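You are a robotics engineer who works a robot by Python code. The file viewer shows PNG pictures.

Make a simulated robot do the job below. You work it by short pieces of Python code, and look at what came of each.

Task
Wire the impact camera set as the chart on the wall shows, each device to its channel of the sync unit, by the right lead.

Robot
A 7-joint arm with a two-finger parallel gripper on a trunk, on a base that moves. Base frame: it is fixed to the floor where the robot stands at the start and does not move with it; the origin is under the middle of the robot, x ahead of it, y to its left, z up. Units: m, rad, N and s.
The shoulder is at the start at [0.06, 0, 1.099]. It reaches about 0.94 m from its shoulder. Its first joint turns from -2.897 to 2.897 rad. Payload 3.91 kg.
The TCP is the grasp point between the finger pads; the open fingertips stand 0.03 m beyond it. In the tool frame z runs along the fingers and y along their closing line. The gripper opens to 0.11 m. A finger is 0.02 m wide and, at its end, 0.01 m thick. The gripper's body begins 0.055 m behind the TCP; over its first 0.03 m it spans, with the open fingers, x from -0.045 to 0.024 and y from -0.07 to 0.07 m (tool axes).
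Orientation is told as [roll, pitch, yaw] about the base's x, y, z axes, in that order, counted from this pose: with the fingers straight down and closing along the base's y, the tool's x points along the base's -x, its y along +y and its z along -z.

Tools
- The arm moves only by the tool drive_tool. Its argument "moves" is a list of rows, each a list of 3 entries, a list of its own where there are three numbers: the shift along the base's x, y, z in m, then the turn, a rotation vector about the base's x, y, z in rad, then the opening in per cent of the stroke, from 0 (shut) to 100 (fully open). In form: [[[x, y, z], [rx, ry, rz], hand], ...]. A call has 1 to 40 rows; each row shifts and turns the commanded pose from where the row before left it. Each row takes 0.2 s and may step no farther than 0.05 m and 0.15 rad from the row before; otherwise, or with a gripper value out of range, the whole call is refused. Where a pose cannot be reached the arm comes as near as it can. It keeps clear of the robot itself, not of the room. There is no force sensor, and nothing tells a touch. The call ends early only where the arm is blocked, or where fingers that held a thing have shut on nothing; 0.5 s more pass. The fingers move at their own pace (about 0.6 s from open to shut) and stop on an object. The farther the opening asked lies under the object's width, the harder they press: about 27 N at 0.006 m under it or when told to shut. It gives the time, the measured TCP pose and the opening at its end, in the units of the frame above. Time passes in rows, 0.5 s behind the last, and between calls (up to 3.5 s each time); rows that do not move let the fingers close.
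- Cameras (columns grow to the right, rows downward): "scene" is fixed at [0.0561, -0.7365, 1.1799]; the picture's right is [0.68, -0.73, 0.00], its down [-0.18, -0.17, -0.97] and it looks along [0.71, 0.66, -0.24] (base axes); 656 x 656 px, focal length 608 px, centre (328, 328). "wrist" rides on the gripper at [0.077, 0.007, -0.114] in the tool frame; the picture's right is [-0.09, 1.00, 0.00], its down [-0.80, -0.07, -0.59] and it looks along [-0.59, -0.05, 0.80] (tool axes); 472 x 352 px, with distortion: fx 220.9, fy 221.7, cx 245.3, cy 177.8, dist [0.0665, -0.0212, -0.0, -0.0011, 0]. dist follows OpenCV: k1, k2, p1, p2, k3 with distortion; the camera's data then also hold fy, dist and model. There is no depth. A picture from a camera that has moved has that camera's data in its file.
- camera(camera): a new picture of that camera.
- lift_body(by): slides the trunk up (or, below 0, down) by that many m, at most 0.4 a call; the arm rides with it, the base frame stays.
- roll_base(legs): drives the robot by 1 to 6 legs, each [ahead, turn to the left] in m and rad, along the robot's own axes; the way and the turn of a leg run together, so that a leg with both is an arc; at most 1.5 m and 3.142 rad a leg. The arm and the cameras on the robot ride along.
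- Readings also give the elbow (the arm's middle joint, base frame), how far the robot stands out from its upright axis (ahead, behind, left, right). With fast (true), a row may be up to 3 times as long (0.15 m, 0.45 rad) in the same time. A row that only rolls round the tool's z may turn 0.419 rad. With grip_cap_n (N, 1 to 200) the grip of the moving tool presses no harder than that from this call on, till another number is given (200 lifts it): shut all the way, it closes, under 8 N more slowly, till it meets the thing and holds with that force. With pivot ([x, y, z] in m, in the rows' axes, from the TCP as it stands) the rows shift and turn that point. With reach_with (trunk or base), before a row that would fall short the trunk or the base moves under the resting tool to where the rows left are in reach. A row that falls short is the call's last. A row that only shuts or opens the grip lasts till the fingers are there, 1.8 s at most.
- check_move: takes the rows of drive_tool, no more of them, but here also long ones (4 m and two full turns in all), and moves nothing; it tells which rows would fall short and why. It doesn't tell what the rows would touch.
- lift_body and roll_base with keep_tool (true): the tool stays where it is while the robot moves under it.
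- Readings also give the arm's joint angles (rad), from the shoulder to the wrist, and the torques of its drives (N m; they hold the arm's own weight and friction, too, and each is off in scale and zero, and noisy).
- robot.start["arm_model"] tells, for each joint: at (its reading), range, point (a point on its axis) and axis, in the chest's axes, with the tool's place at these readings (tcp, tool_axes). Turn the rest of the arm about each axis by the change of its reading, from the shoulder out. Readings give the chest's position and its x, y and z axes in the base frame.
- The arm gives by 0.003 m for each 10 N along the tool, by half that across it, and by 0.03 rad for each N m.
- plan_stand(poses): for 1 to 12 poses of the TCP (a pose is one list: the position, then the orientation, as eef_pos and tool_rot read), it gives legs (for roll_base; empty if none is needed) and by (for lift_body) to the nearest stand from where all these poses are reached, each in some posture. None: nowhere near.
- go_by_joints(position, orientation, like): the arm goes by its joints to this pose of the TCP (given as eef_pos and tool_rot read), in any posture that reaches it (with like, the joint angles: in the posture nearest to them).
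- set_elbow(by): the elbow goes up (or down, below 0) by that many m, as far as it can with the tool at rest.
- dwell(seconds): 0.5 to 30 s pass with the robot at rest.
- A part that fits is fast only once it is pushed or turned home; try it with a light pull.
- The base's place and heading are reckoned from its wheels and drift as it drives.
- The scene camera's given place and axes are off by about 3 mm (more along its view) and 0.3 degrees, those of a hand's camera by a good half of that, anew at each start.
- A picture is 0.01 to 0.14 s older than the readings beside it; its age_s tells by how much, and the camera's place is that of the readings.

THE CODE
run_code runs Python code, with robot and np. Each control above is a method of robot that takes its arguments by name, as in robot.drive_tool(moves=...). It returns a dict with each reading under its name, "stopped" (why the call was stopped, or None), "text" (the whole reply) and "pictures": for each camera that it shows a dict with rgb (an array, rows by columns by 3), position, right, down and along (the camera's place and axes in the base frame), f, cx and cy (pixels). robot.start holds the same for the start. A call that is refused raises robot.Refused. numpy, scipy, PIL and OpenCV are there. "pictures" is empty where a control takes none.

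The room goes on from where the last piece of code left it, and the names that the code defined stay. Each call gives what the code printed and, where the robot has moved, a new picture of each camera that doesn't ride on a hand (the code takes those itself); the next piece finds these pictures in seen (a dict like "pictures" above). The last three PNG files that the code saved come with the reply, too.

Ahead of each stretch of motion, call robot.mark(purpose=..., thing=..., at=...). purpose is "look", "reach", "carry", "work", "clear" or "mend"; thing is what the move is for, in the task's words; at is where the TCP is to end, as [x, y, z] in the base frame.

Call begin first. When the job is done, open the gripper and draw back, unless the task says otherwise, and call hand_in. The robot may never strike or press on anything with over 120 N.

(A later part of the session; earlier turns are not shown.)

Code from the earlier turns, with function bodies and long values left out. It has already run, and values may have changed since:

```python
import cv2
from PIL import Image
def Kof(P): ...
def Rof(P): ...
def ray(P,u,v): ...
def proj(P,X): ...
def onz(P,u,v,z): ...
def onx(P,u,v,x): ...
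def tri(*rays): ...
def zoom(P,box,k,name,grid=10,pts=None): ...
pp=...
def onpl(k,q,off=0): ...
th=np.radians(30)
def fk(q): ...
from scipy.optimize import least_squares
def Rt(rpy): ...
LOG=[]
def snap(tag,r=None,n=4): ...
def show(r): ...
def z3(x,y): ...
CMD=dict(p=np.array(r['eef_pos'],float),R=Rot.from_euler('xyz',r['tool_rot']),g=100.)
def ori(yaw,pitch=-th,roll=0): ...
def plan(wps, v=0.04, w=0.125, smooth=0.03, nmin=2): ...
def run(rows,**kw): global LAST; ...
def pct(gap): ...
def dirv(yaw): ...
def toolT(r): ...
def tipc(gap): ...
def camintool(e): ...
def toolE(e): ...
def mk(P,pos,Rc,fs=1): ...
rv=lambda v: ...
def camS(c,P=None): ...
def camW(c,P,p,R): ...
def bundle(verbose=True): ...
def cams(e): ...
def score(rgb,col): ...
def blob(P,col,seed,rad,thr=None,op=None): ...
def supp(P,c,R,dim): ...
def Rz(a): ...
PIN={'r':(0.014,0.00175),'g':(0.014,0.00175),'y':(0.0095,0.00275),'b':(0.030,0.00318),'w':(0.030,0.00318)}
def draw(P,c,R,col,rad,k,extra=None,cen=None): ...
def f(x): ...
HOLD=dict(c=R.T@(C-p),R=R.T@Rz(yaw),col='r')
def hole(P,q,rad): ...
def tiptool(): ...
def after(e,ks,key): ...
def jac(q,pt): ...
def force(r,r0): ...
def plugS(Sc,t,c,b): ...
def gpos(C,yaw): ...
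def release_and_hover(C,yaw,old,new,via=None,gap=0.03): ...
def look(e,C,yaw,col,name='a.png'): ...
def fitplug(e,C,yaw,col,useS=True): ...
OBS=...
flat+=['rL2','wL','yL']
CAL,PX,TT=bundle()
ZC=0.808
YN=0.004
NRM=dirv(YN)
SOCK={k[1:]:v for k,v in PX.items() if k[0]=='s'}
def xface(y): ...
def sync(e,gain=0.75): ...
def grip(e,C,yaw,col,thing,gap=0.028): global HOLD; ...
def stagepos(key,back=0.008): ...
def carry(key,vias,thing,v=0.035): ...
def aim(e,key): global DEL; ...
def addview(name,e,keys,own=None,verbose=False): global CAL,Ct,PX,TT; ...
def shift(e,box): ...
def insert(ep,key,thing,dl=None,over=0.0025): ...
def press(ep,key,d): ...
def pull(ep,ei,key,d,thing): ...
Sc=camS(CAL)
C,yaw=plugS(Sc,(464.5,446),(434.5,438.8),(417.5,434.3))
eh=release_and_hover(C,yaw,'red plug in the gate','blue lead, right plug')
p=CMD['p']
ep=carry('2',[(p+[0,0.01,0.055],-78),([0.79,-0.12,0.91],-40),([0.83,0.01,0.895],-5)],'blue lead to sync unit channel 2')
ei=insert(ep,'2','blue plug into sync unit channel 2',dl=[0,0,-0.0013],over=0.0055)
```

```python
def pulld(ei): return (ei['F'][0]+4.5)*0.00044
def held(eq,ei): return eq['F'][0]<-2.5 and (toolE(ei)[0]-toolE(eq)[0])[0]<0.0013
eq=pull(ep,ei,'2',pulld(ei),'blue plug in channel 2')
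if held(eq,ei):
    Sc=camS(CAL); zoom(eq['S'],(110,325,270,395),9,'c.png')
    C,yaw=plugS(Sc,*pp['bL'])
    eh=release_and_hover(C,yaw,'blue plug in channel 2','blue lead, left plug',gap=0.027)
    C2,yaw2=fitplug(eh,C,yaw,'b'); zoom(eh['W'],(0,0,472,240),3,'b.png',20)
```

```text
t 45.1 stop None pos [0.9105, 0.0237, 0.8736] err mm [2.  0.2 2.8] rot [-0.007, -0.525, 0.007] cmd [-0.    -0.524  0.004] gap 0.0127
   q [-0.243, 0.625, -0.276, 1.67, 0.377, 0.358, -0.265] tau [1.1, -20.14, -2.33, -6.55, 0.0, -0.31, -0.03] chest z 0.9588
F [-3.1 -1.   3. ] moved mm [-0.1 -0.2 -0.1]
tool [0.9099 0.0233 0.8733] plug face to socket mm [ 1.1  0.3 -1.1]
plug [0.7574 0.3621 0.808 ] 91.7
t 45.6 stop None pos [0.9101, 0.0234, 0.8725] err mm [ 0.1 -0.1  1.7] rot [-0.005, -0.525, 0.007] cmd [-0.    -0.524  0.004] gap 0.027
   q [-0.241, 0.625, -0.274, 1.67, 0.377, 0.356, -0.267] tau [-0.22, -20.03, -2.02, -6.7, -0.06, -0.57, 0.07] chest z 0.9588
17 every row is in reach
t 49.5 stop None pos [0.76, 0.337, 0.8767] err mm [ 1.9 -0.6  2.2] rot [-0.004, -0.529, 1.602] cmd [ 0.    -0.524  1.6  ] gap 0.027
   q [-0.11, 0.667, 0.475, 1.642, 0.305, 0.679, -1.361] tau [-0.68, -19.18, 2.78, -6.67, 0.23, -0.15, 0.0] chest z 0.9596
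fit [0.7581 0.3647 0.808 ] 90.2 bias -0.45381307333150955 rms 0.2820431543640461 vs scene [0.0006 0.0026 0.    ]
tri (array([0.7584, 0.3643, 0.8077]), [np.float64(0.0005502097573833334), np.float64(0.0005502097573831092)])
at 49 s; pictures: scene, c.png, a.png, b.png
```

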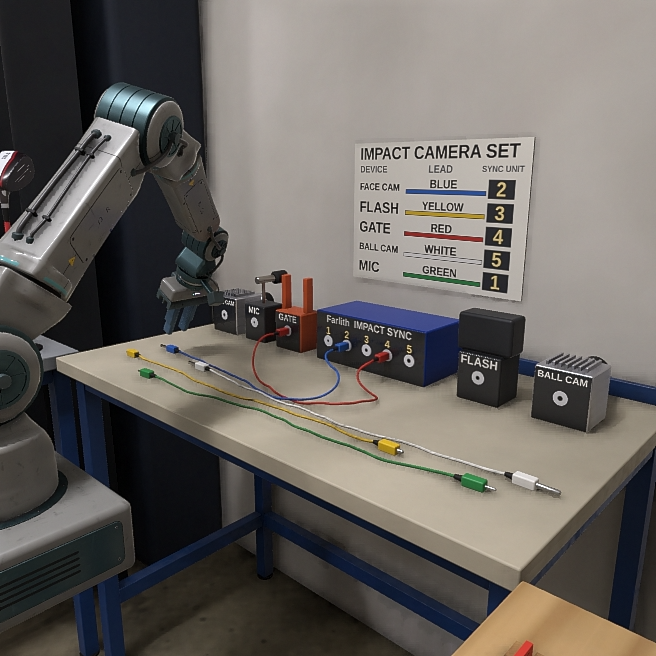

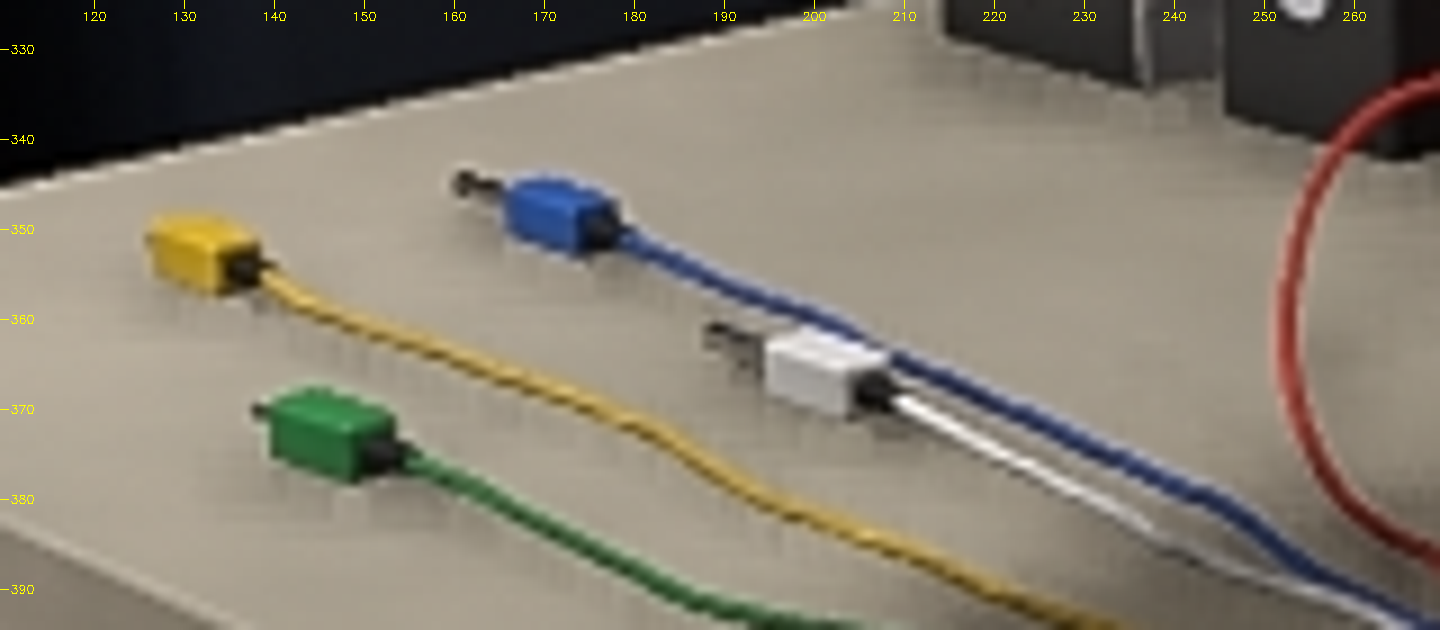

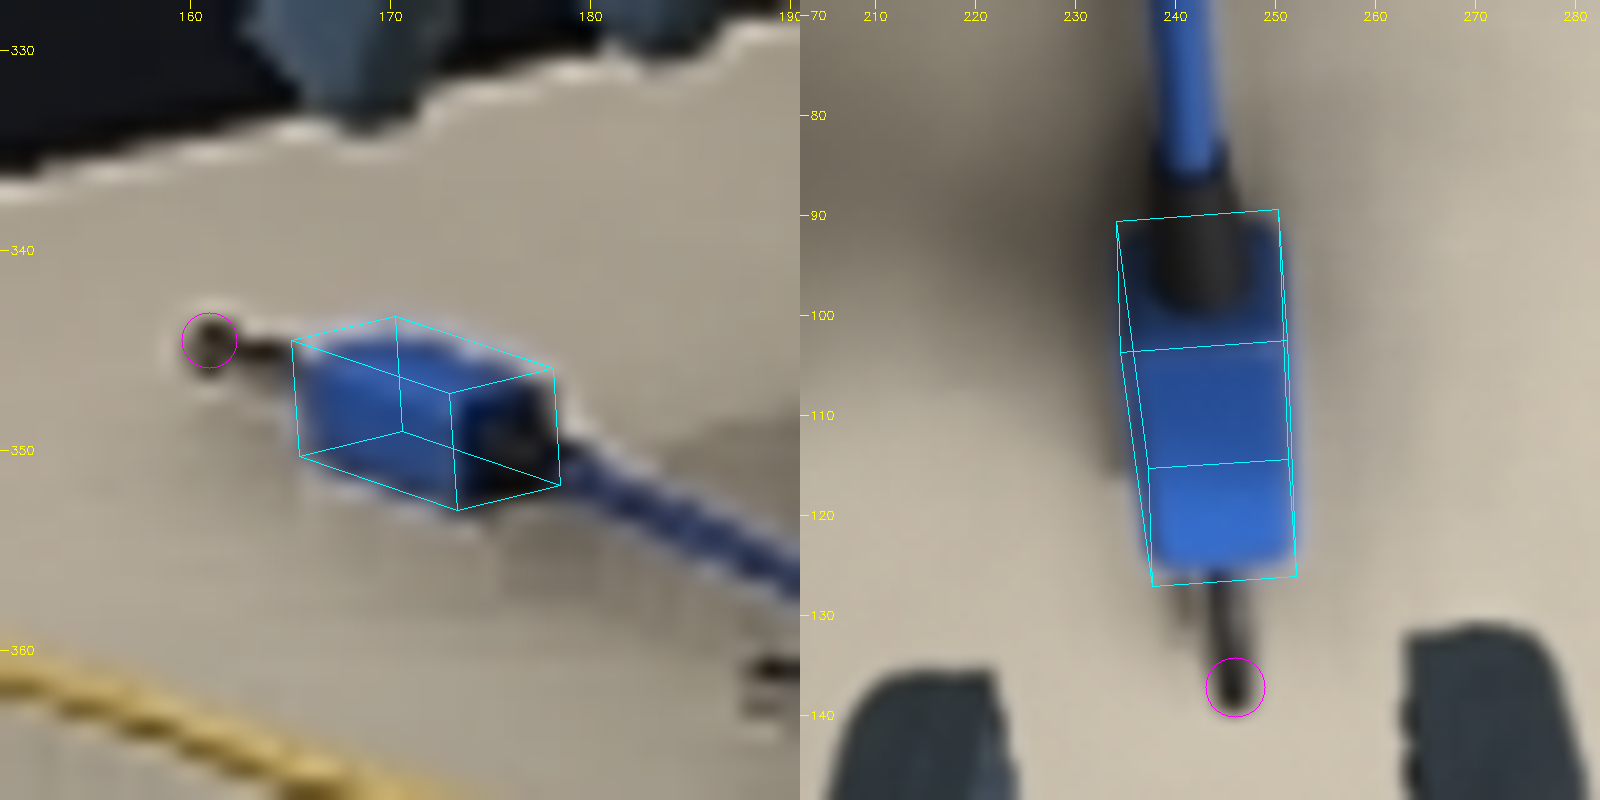

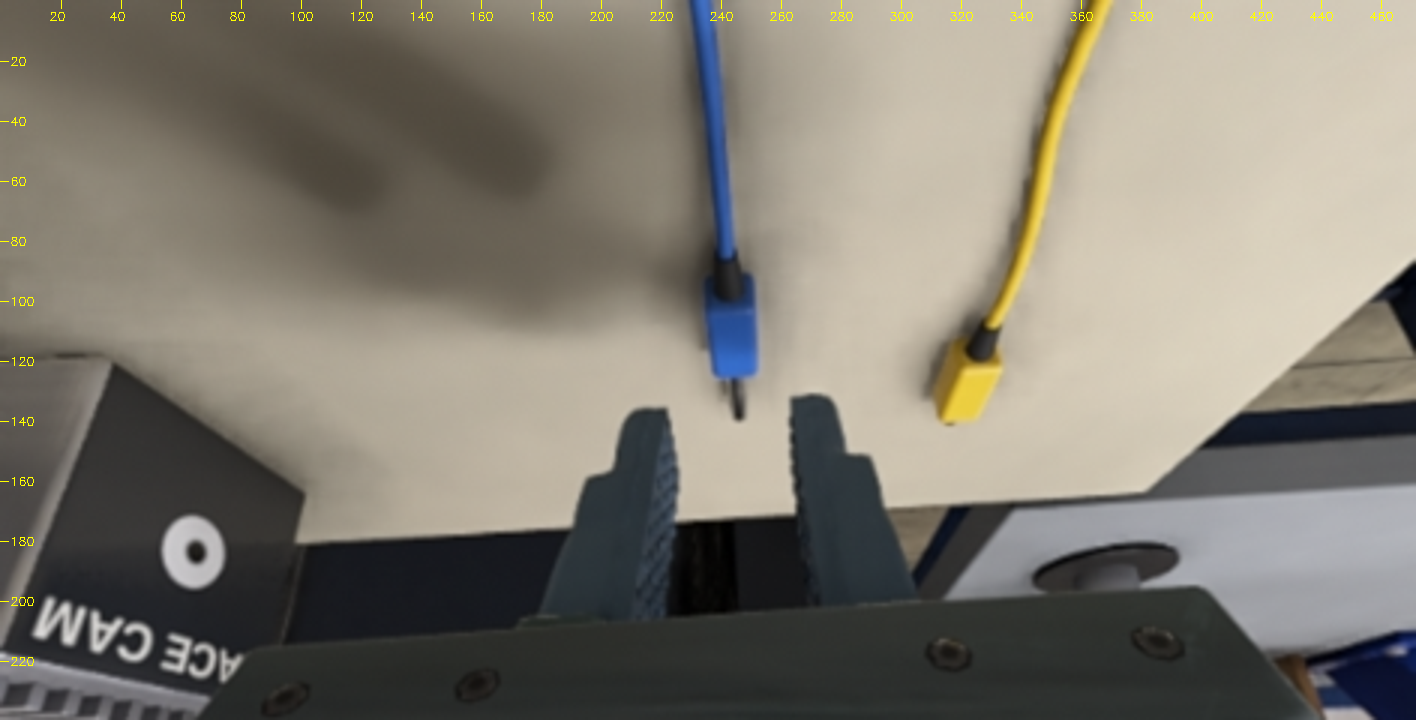

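```python
hf=hole(eh['W'],z3(196,552),6); print(hf)
OBS+=[('bL','S',(172.1,348.4)),('bL','hb',proj(cams(eh)[1],C2)[0]),('yL','hb',z3(968,381))]; flat.append('bL')
addview('hb',eh,[],('face',hf)); print(PX['bL'])
def stagepos(key):
    Rn=Rt([0,-th,YN]); L,pr=PIN[HOLD['col']]; back=0.013 if L>0.02 else 0.010
    return SOCK[key]-NRM*(back+pr)-Rn@tiptool()
eg=grip(eh,np.array([0.7582,0.3645,ZC]),np.radians(90.3),'b','blue lead, left plug',gap=0.027)
sync(eg,0.6); p=CMD['p']
ep=carry('face',[(p+[0.005,0,0.04],84),([0.81,0.39,0.885],35)],'blue lead to the face cam')
```

```text
[ 64.9651 183.6771]
{'1': array([0.9378, 0.0736, 0.8449]), '2': array([0.9379, 0.0236, 0.845 ]), '3': array([ 0.9378, -0.0265,  0.845 ]), '4': array([ 0.9379, -0.0765,  0.8451]), '5': array([ 0.9378, -0.1264,  0.8451]), 'flash': array([ 0.9381, -0.2661,  0.8451]), 'gate': array([0.9372, 0.1934, 0.845 ]), 'mic': array([0.9372, 0.3034, 0.845 ]), 'face': array([0.9374, 0.4132, 0.845 ]), 'ball': array([ 0.9385, -0.4055,  0.8451])}
[0.7582 0.3646 0.8079]
t 51.3 stop None pos [0.757, 0.3537, 0.8325] err mm [-1.3  1.7 -2. ] rot [0.0, -0.525, 1.577] cmd [ 0.    -0.524  1.576] gap 0.0133
   q [-0.148, 0.744, 0.464, 1.653, 0.297, 0.578, -1.347] tau [-0.05, -19.7, 2.64, -6.25, 0.19, 0.02, 0.02] chest z 0.9596
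in tool [ 0.0028 -0.0015  0.0271]
16 every row is in reach
t 55.0 stop None pos [0.8674, 0.4123, 0.8689] err mm [-0.9 -0.6 -1. ] rot [-0.002, -0.529, 0.008] cmd [ 0.    -0.524  0.004] gap 0.0132
   q [-1.037, 0.969, -0.672, 1.175, 0.307, 0.702, 0.529] tau [-0.07, -24.2, -4.9, -6.61, -0.25, -0.54, -0.05] chest z 0.9595
dist 0.0139 pred px [248.5762 177.2132] hole px [248.5849 176.2652] axis px [248.4347 177.1189] tip px [247.2588 169.5164]
corr by picture [-0.0005  0.1898 -0.8722] by model [-0.0005  0.1299  0.1079]
at 55 s; pictures: scene, g.png, a.png, b.png
```

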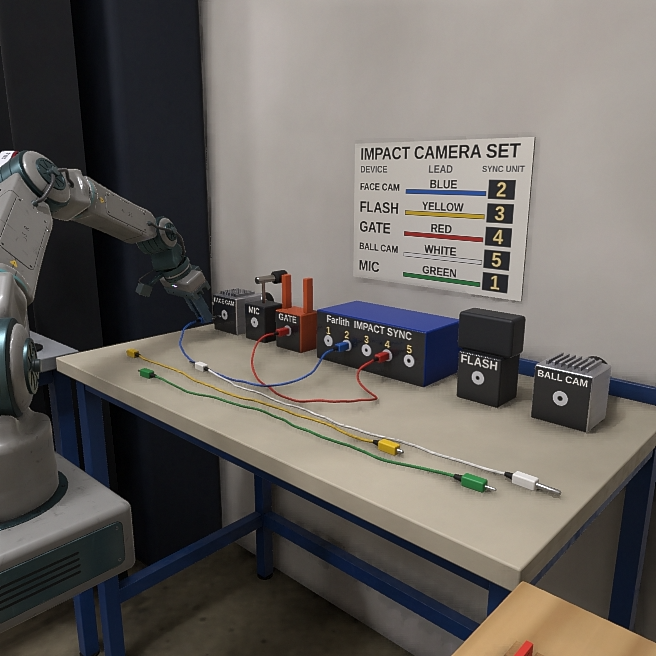

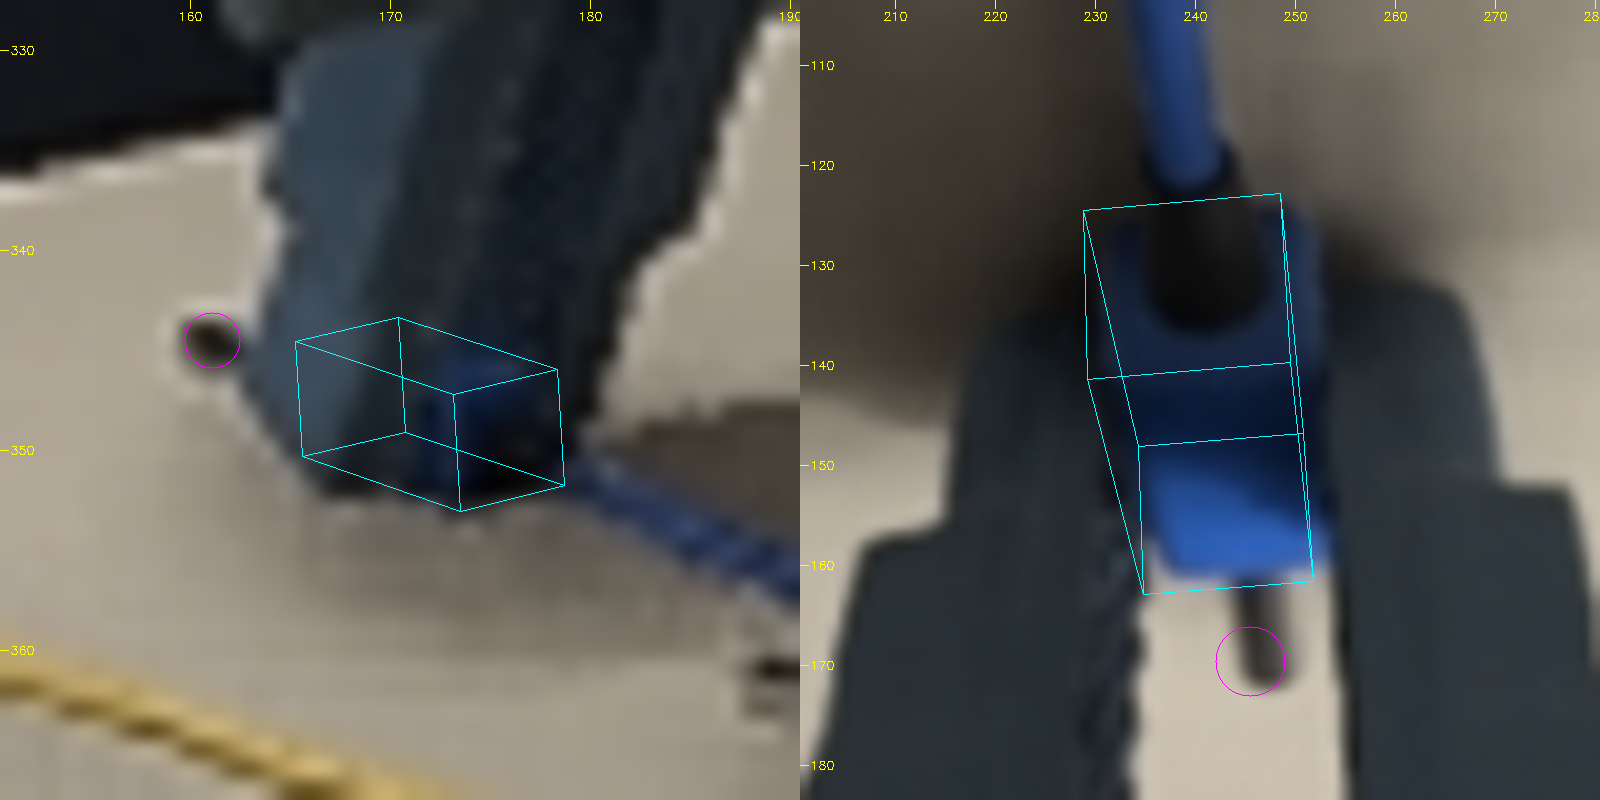

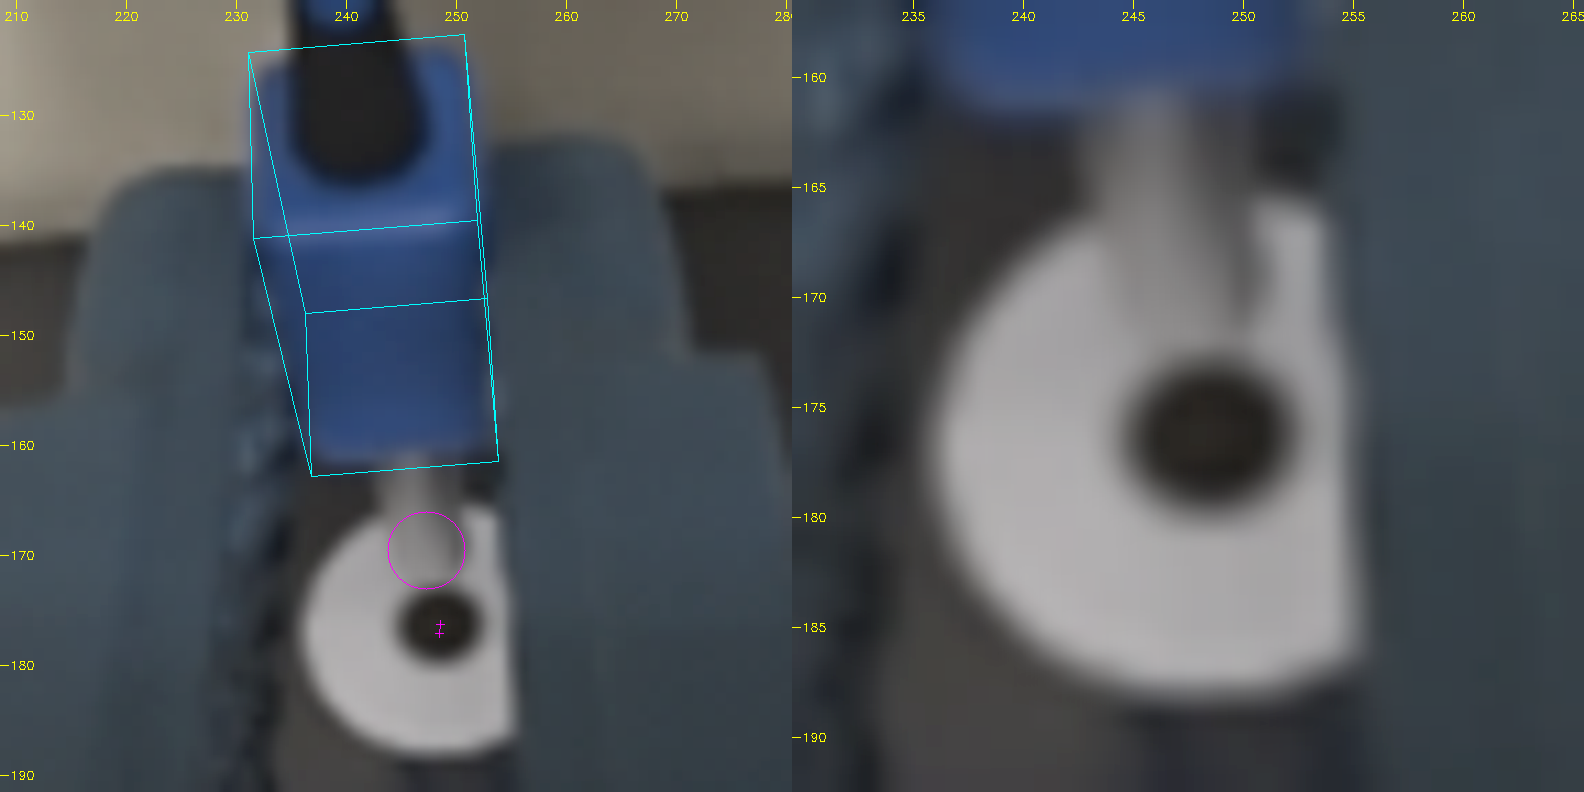

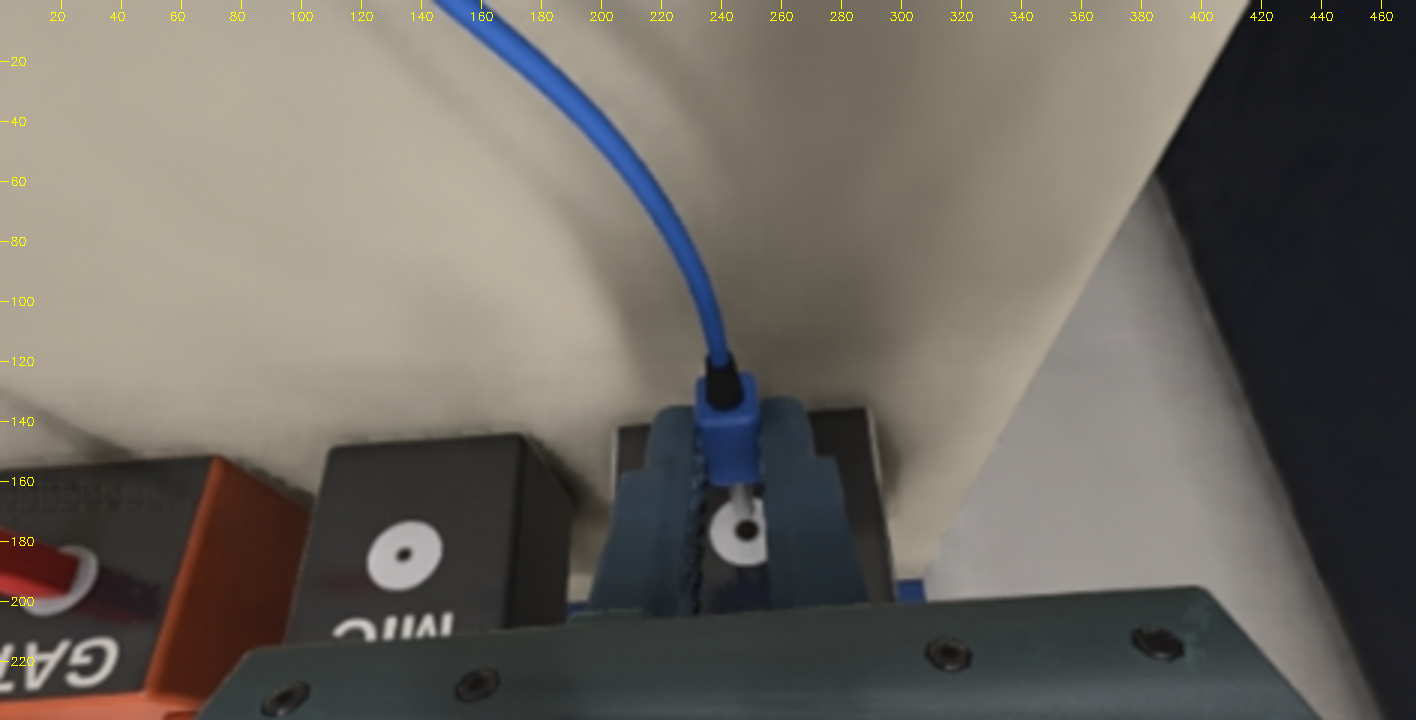

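```python
ei=insert(ep,'face','blue plug into the face cam',dl=[0,0.0002,-0.0004],over=0.006)
zoom(ei['S'],(110,315,270,405),9,'c.png')
```

```text
t 57.9 stop None pos [0.9101, 0.4139, 0.8715] err mm [-8.1  0.6  2. ] rot [-0.008, -0.513, 0.005] cmd [ 0.    -0.524  0.004] gap 0.0132
   q [-0.911, 1.077, -0.641, 0.913, 0.316, 0.841, 0.522] tau [6.04, -27.02, -7.98, -11.09, -1.01, -4.55, -0.07] chest z 0.9578
F [19.6  4.6  0.9]
tool [0.911  0.4141 0.8708] plug face to socket mm [ 0.6 -0.7 -0.7]
at 58 s; pictures: scene, a.png, b.png, c.png
```

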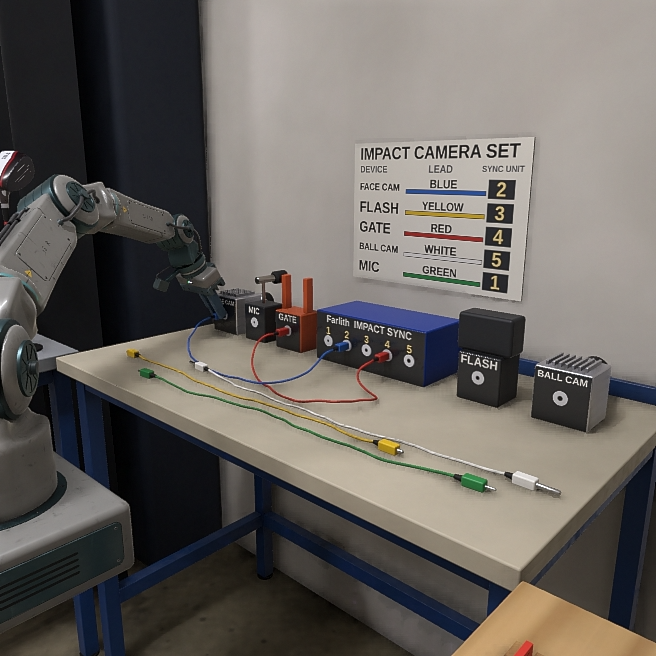

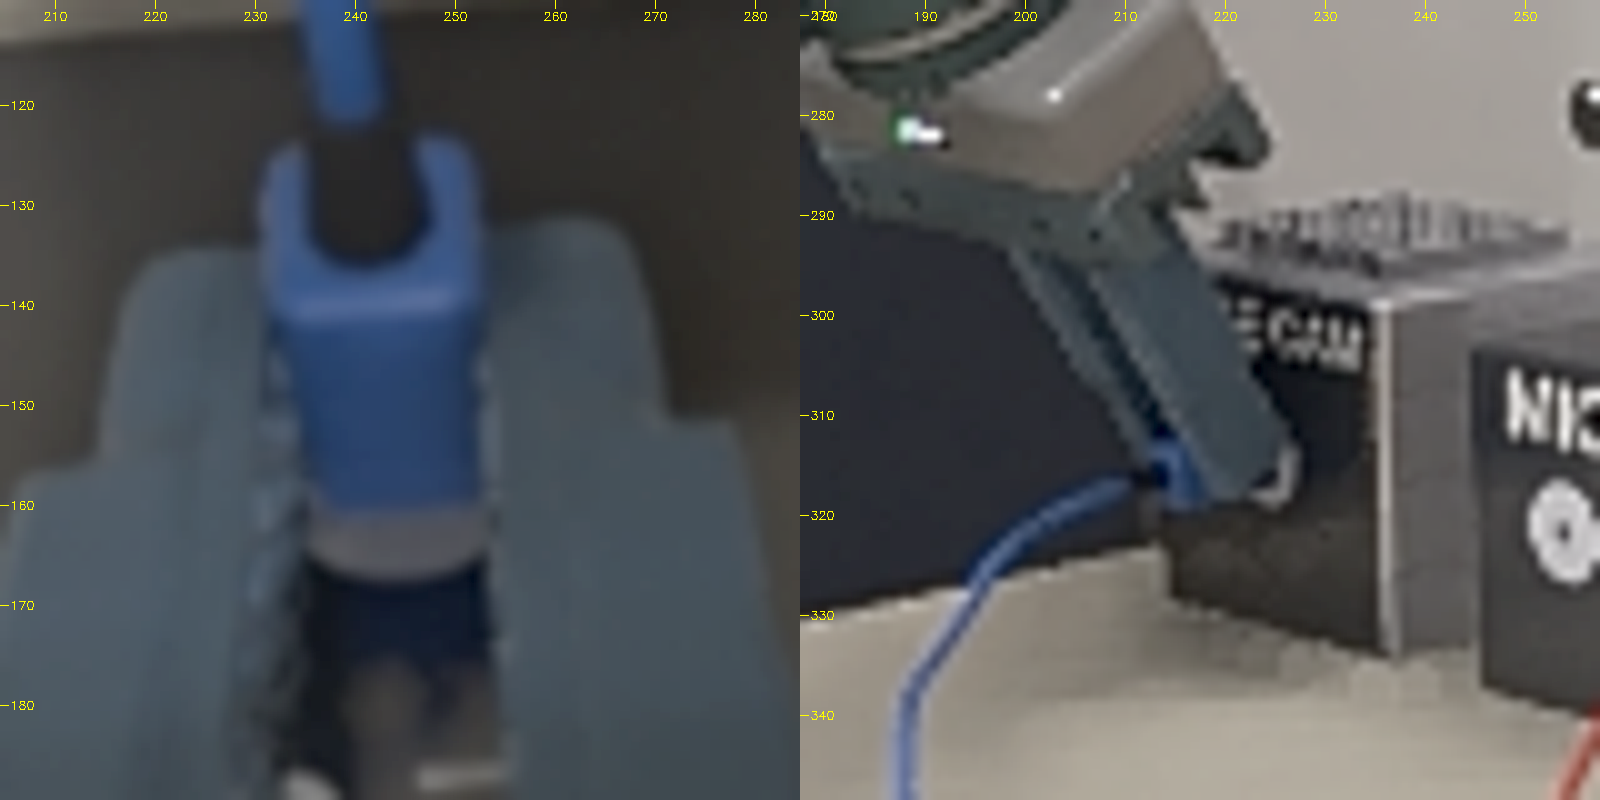

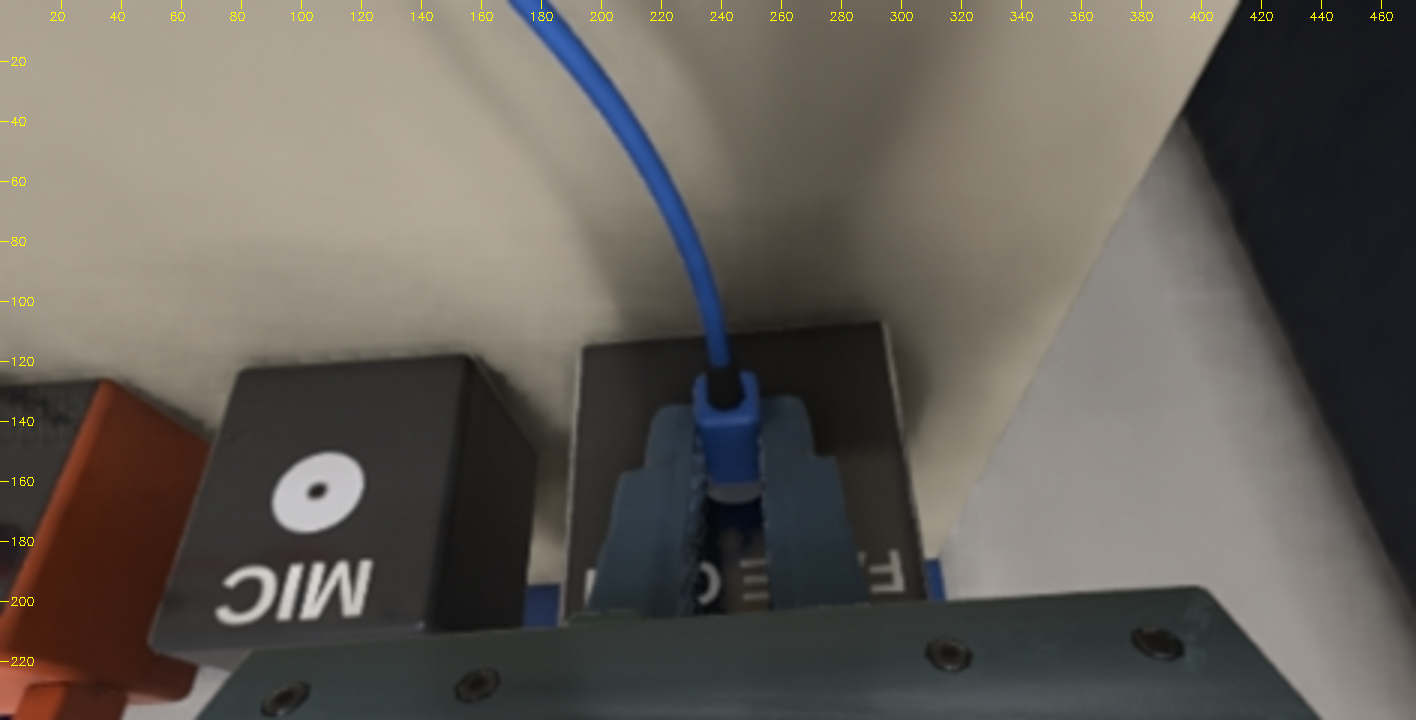

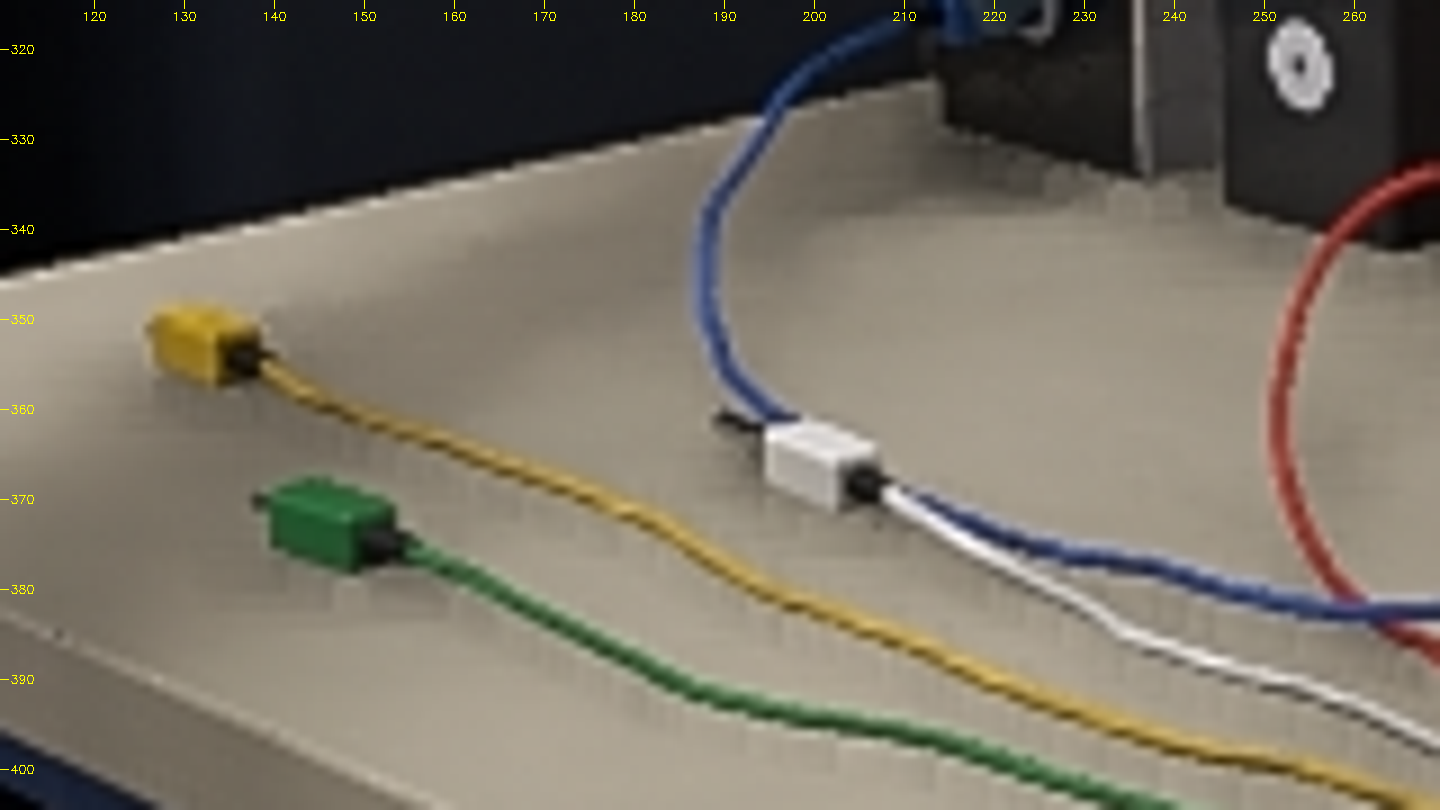

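```python
eq=pull(ep,ei,'face',0.0095,'blue plug in the face cam'); print(held(eq,ei))
def top(P,name,z=0.804,xr=(0.55,0.96),yr=(-0.53,0.5),k=1600):
    xs=np.arange(xr[1],xr[0],-1/k); ys=np.arange(yr[1],yr[0],-1/k); Y,X=np.meshgrid(ys,xs)
    Xc=(np.c_[X.ravel(),Y.ravel(),np.full(X.size,z)]-P['position'])@Rof(P).T; n=Xc[:,:2]/np.maximum(Xc[:,2:],1e-3)
    if 'dist' in P:
        r2=np.minimum((n**2).sum(1,keepdims=True),3); n=n*(1+P['dist'][0]*r2+P['dist'][1]*r2**2)
    u=(n*[P['f'],P.get('fy',P['f'])]+[P['cx'],P['cy']]).astype(np.float32).reshape(*X.shape,2)
    a=cv2.remap(P['rgb'],u[...,0].copy(),u[...,1].copy(),cv2.INTER_CUBIC)
    st=0.05 if k<3000 else 0.01
    for x in np.arange(np.ceil(xr[0]/st)*st,xr[1],st): v=int((xr[1]-x)*k); cv2.line(a,(0,v),(10,v),(255,255,0)); cv2.putText(a,'%.2f'%x,(12,v+4),0,.4,(255,255,0))
    for y in np.arange(np.ceil(yr[0]/st)*st,yr[1],st): v=int((yr[1]-y)*k); cv2.line(a,(v,0),(v,10),(255,255,0)); cv2.putText(a,'%.2f'%y,(v-16,22),0,.4,(255,255,0))
    Image.fromarray(a).save(name)
top(cams(eq)[0],'b.png')
Sc=camS(CAL); C,yaw=plugS(Sc,(189,360.8),(200.7,366.2),(208,369.2))
print([onz(Sc,*q,0.8037) for q in[(195,360.5),(212,370),(220,374)]])
```

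```text
t 59.1 stop None pos [0.9086, 0.4136, 0.8701] err mm [-0.1  0.3  0.6] rot [0.001, -0.529, 0.006] cmd [ 0.    -0.524  0.004] gap 0.0132
   q [-0.929, 1.058, -0.642, 0.96, 0.312, 0.798, 0.52] tau [0.15, -24.2, -4.88, -6.0, -0.44, 0.04, 0.08] chest z 0.9587
F [-2.4 -1.9  0.7] moved mm [-2.1 -0.5  0.1]
tool [0.9089 0.4135 0.8709] plug face to socket mm [ 2.2 -0.5 -1.2]
False
plug [0.7255 0.2151 0.808 ] 84.9
[array([0.7478, 0.2659, 0.8037]), array([0.7341, 0.1906, 0.8037]), array([0.7298, 0.1598, 0.8037])]
at 59 s; pictures: scene, a.png, b.png
```

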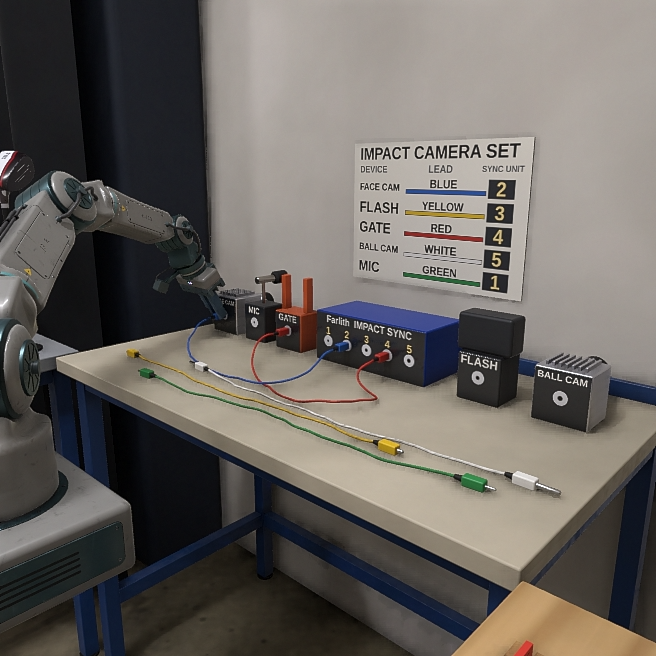

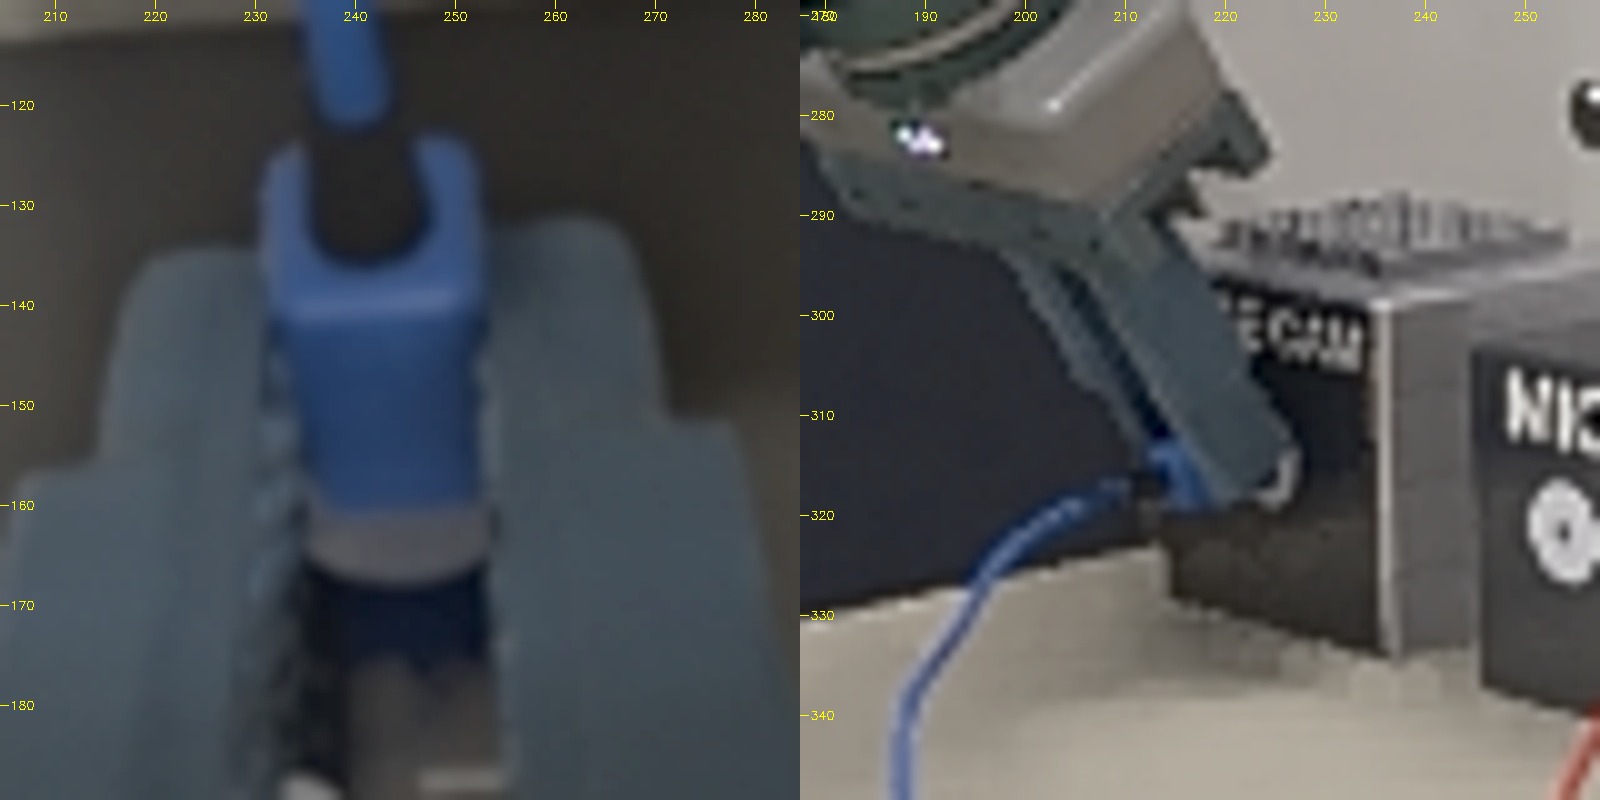

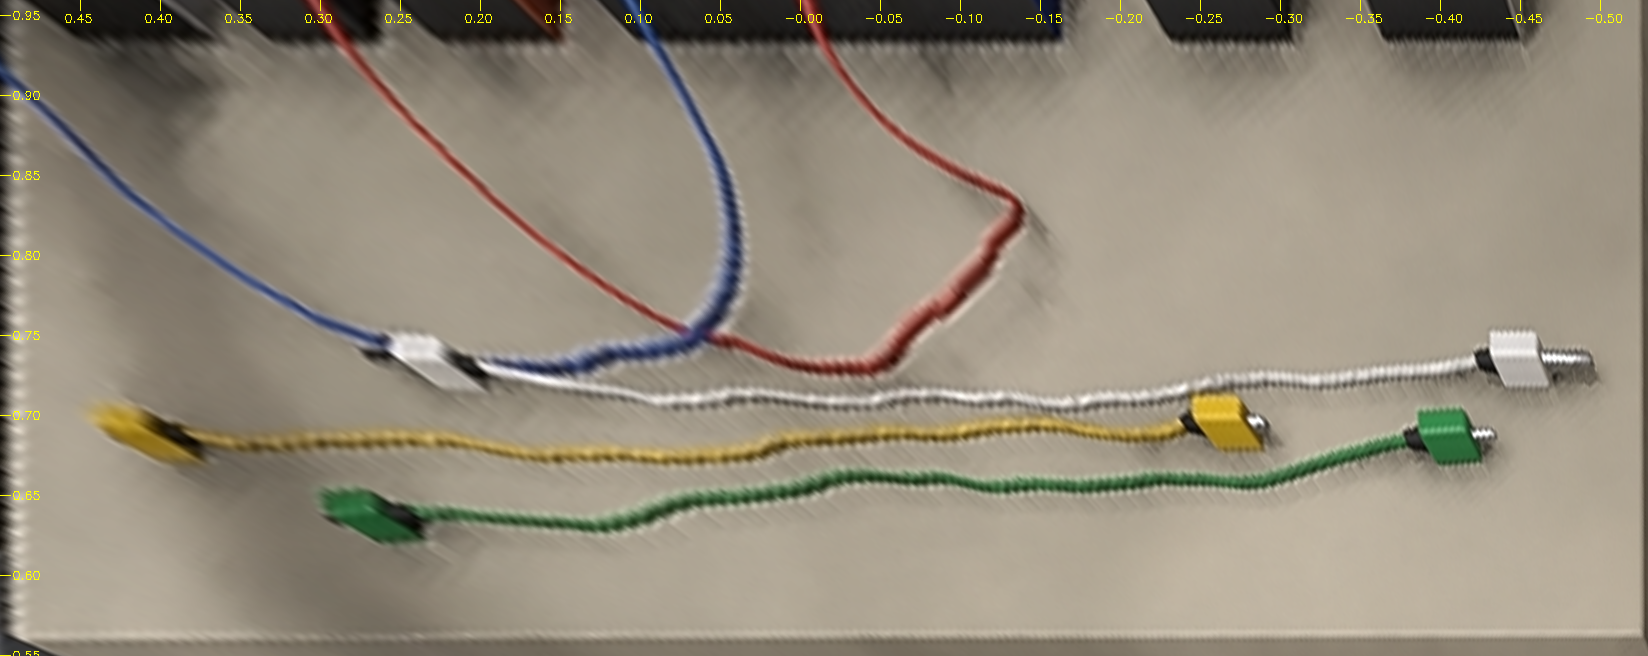

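```python
def band(e):
    a=e['W']['rgb'][150:176,241:249].astype(np.float32).mean(1); v=np.arange(150,176)
    from scipy.interpolate import CubicSpline
    g=CubicSpline(v,a[:,1]); t=np.arange(152,174,.02); d=g(t,1)
    m=(t>163.5)&(t<170.5); ro=t[m][np.argmin(d[m])]
    sat=CubicSpline(v,a.max(1)-a.min(1))(t,1); m=(t>156)&(t<163); pe=t[m][np.argmin(sat[m])]
    return round(pe,2),round(ro,2),round(ro-pe,2)
for e in LOG:
    if e['tag'].startswith(('in','pull')): print(e['tag'],band(e),e.get('F'),toolE(e)[0])
def ecc(a,b,box):
    x0,y0,x1,y1=box; f=lambda e:cv2.cvtColor(e['W']['rgb'],cv2.COLOR_RGB2GRAY).astype(np.float32)
    A,B=f(a),f(b); Y,X=np.mgrid[y0:y1,x0:x1].astype(np.float32)
    from scipy.ndimage import map_coordinates as mc
    s=least_squares(lambda p:(mc(B,[Y+p[1],X+p[0]],order=3)*p[2]-A[y0:y1,x0:x1]).ravel(),[0.1,0.1,1],diff_step=None,x_scale=1,method='lm',jac='3-point'); return s.x.round(2)
for e in(ei,eq): print(hole(e['W'],z3(317,491),7), e['W']['rgb'][158:172,242:247].mean(1)[:,0].round())
Image.fromarray(np.hstack([zoom(e['W'],(225,145,265,185),20,None) for e in(ei,eq)])).save('a.png')
```

```text
in_4 (np.float64(160.38), np.float64(167.32), np.float64(6.94)) None [ 0.9102 -0.0769  0.8724]
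in2_4 (np.float64(160.14), np.float64(167.22), np.float64(7.08)) None [ 0.9108 -0.077   0.8724]
pull_4 (np.float64(160.46), np.float64(167.38), np.float64(6.92)) None [ 0.91   -0.0763  0.8714]
pull_4 (np.float64(160.48), np.float64(167.42), np.float64(6.94)) None [ 0.9098 -0.0763  0.8714]
in gate (np.float64(160.42), np.float64(167.9), np.float64(7.48)) [ 6.9  0.8 -0. ] [0.9066 0.1932 0.8716]
in gate (np.float64(160.86), np.float64(167.04), np.float64(6.18)) [14.6  1.2  0.2] [0.9088 0.1939 0.8715]
pull gate (np.float64(160.6), np.float64(167.36), np.float64(6.76)) [-5.8 -0.7  0.3] [0.9085 0.1936 0.8715]
in 2 (np.float64(158.74), np.float64(165.58), np.float64(6.84)) [12.2 -0.2  0.8] [0.91   0.0235 0.8734]
pull 2 (np.float64(158.98), np.float64(165.68), np.float64(6.7)) [-3.1 -1.   3. ] [0.9099 0.0233 0.8733]
in face (np.float64(160.66), np.float64(167.24), np.float64(6.58)) [19.6  4.6  0.9] [0.911  0.4141 0.8708]
pull face (np.float64(160.72), np.float64(167.56), np.float64(6.84)) [-2.4 -1.9  0.7] [0.9089 0.4135 0.8709]
[105.3559 163.2113] [21. 22. 28. 40. 46. 49. 50. 51. 51. 36. 13.  4.  5.  6.]
[104.8341 164.1042] [21. 22. 28. 39. 45. 47. 48. 49. 50. 42. 19.  5.  5.  5.]
at 59 s; pictures: a.png
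```

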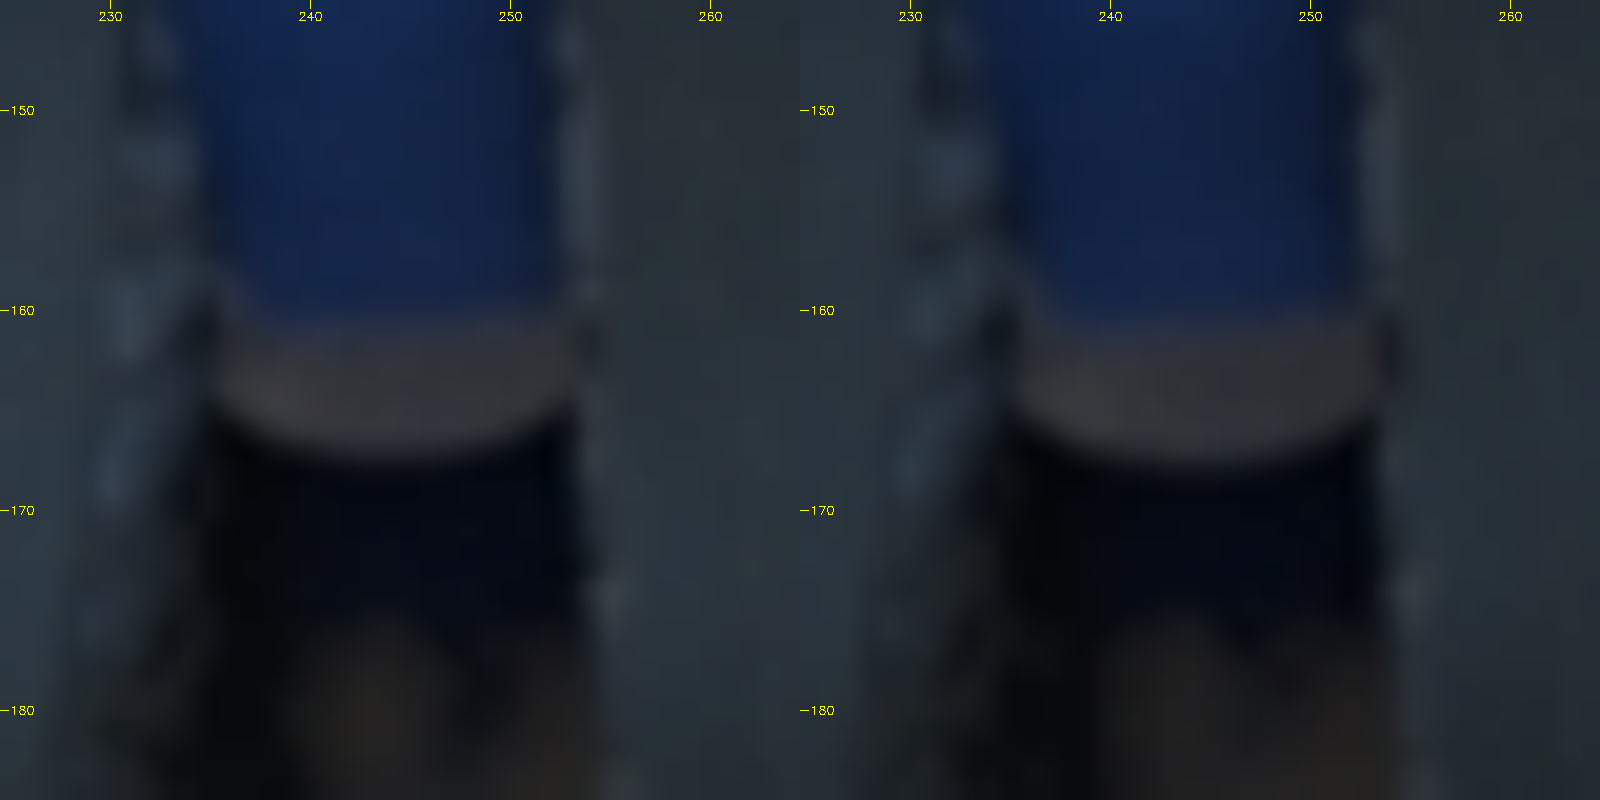

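```python
r=run([[(-NRM*0.0011).tolist(),[0,0,0],0]]); eq=snap('pull face',r); eq['F']=force(r,ep['r']); print(eq['F'],band(eq),toolE(eq)[0])
```

```text
t 59.6 stop None pos [0.9084, 0.4136, 0.8699] err mm [0.8 0.3 0.4] rot [0.0, -0.532, 0.006] cmd [ 0.    -0.524  0.004] gap 0.0132
   q [-0.93, 1.056, -0.644, 0.967, 0.311, 0.789, 0.518] tau [0.9, -24.71, -4.26, -5.45, -0.24, 0.53, -0.03] chest z 0.9588
[-4.2 -2.8  0.3] (np.float64(160.72), np.float64(167.64), np.float64(6.92)) [0.9087 0.4133 0.8701]
at 60 s; pictures: scene
```

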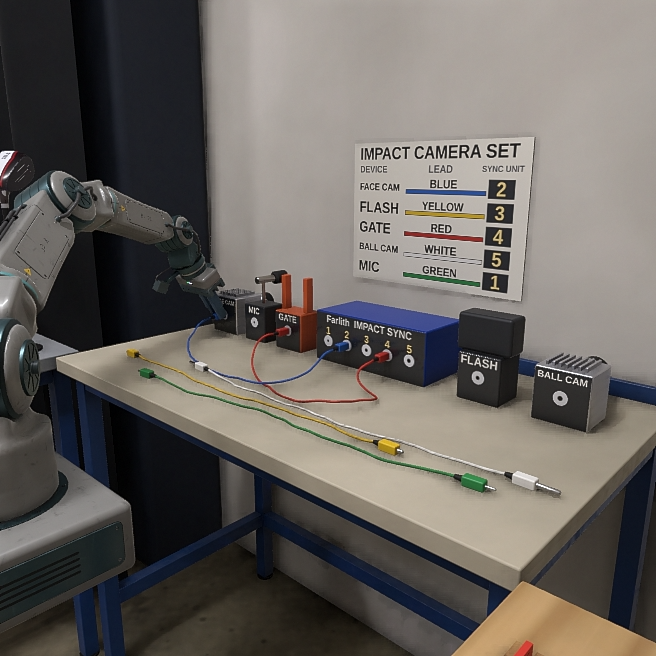

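```python
eh=release_and_hover(C,yaw,'blue plug in the face cam','white lead, left plug',gap=0.026)
look(eh,C,yaw,'w'); zoom(eh['W'],(0,0,472,240),3,'b.png',20); top(cams(eh)[1],'c.png',0.8035,(0.69,0.78),(0.15,0.30),9000)
```

```text
t 60.2 stop None pos [0.9075, 0.4145, 0.87] err mm [-1.6  1.2  0.5] rot [-0.006, -0.527, 0.013] cmd [ 0.    -0.524  0.004] gap 0.026
   q [-0.929, 1.059, -0.644, 0.958, 0.309, 0.803, 0.52] tau [0.4, -25.21, -4.74, -7.19, -0.32, -0.36, 0.04] chest z 0.9588
16 every row is in reach
t 63.8 stop None pos [0.7235, 0.1912, 0.8773] err mm [0.1 0.5 2.8] rot [-0.009, -0.527, 1.489] cmd [-0.    -0.524  1.482] gap 0.026
   q [0.148, 0.461, 0.422, 1.983, 0.55, 0.634, -1.7] tau [0.04, -15.92, 1.46, -5.78, 0.23, 0.16, 0.04] chest z 0.9596
at 64 s; pictures: scene, a.png, b.png, c.png
```

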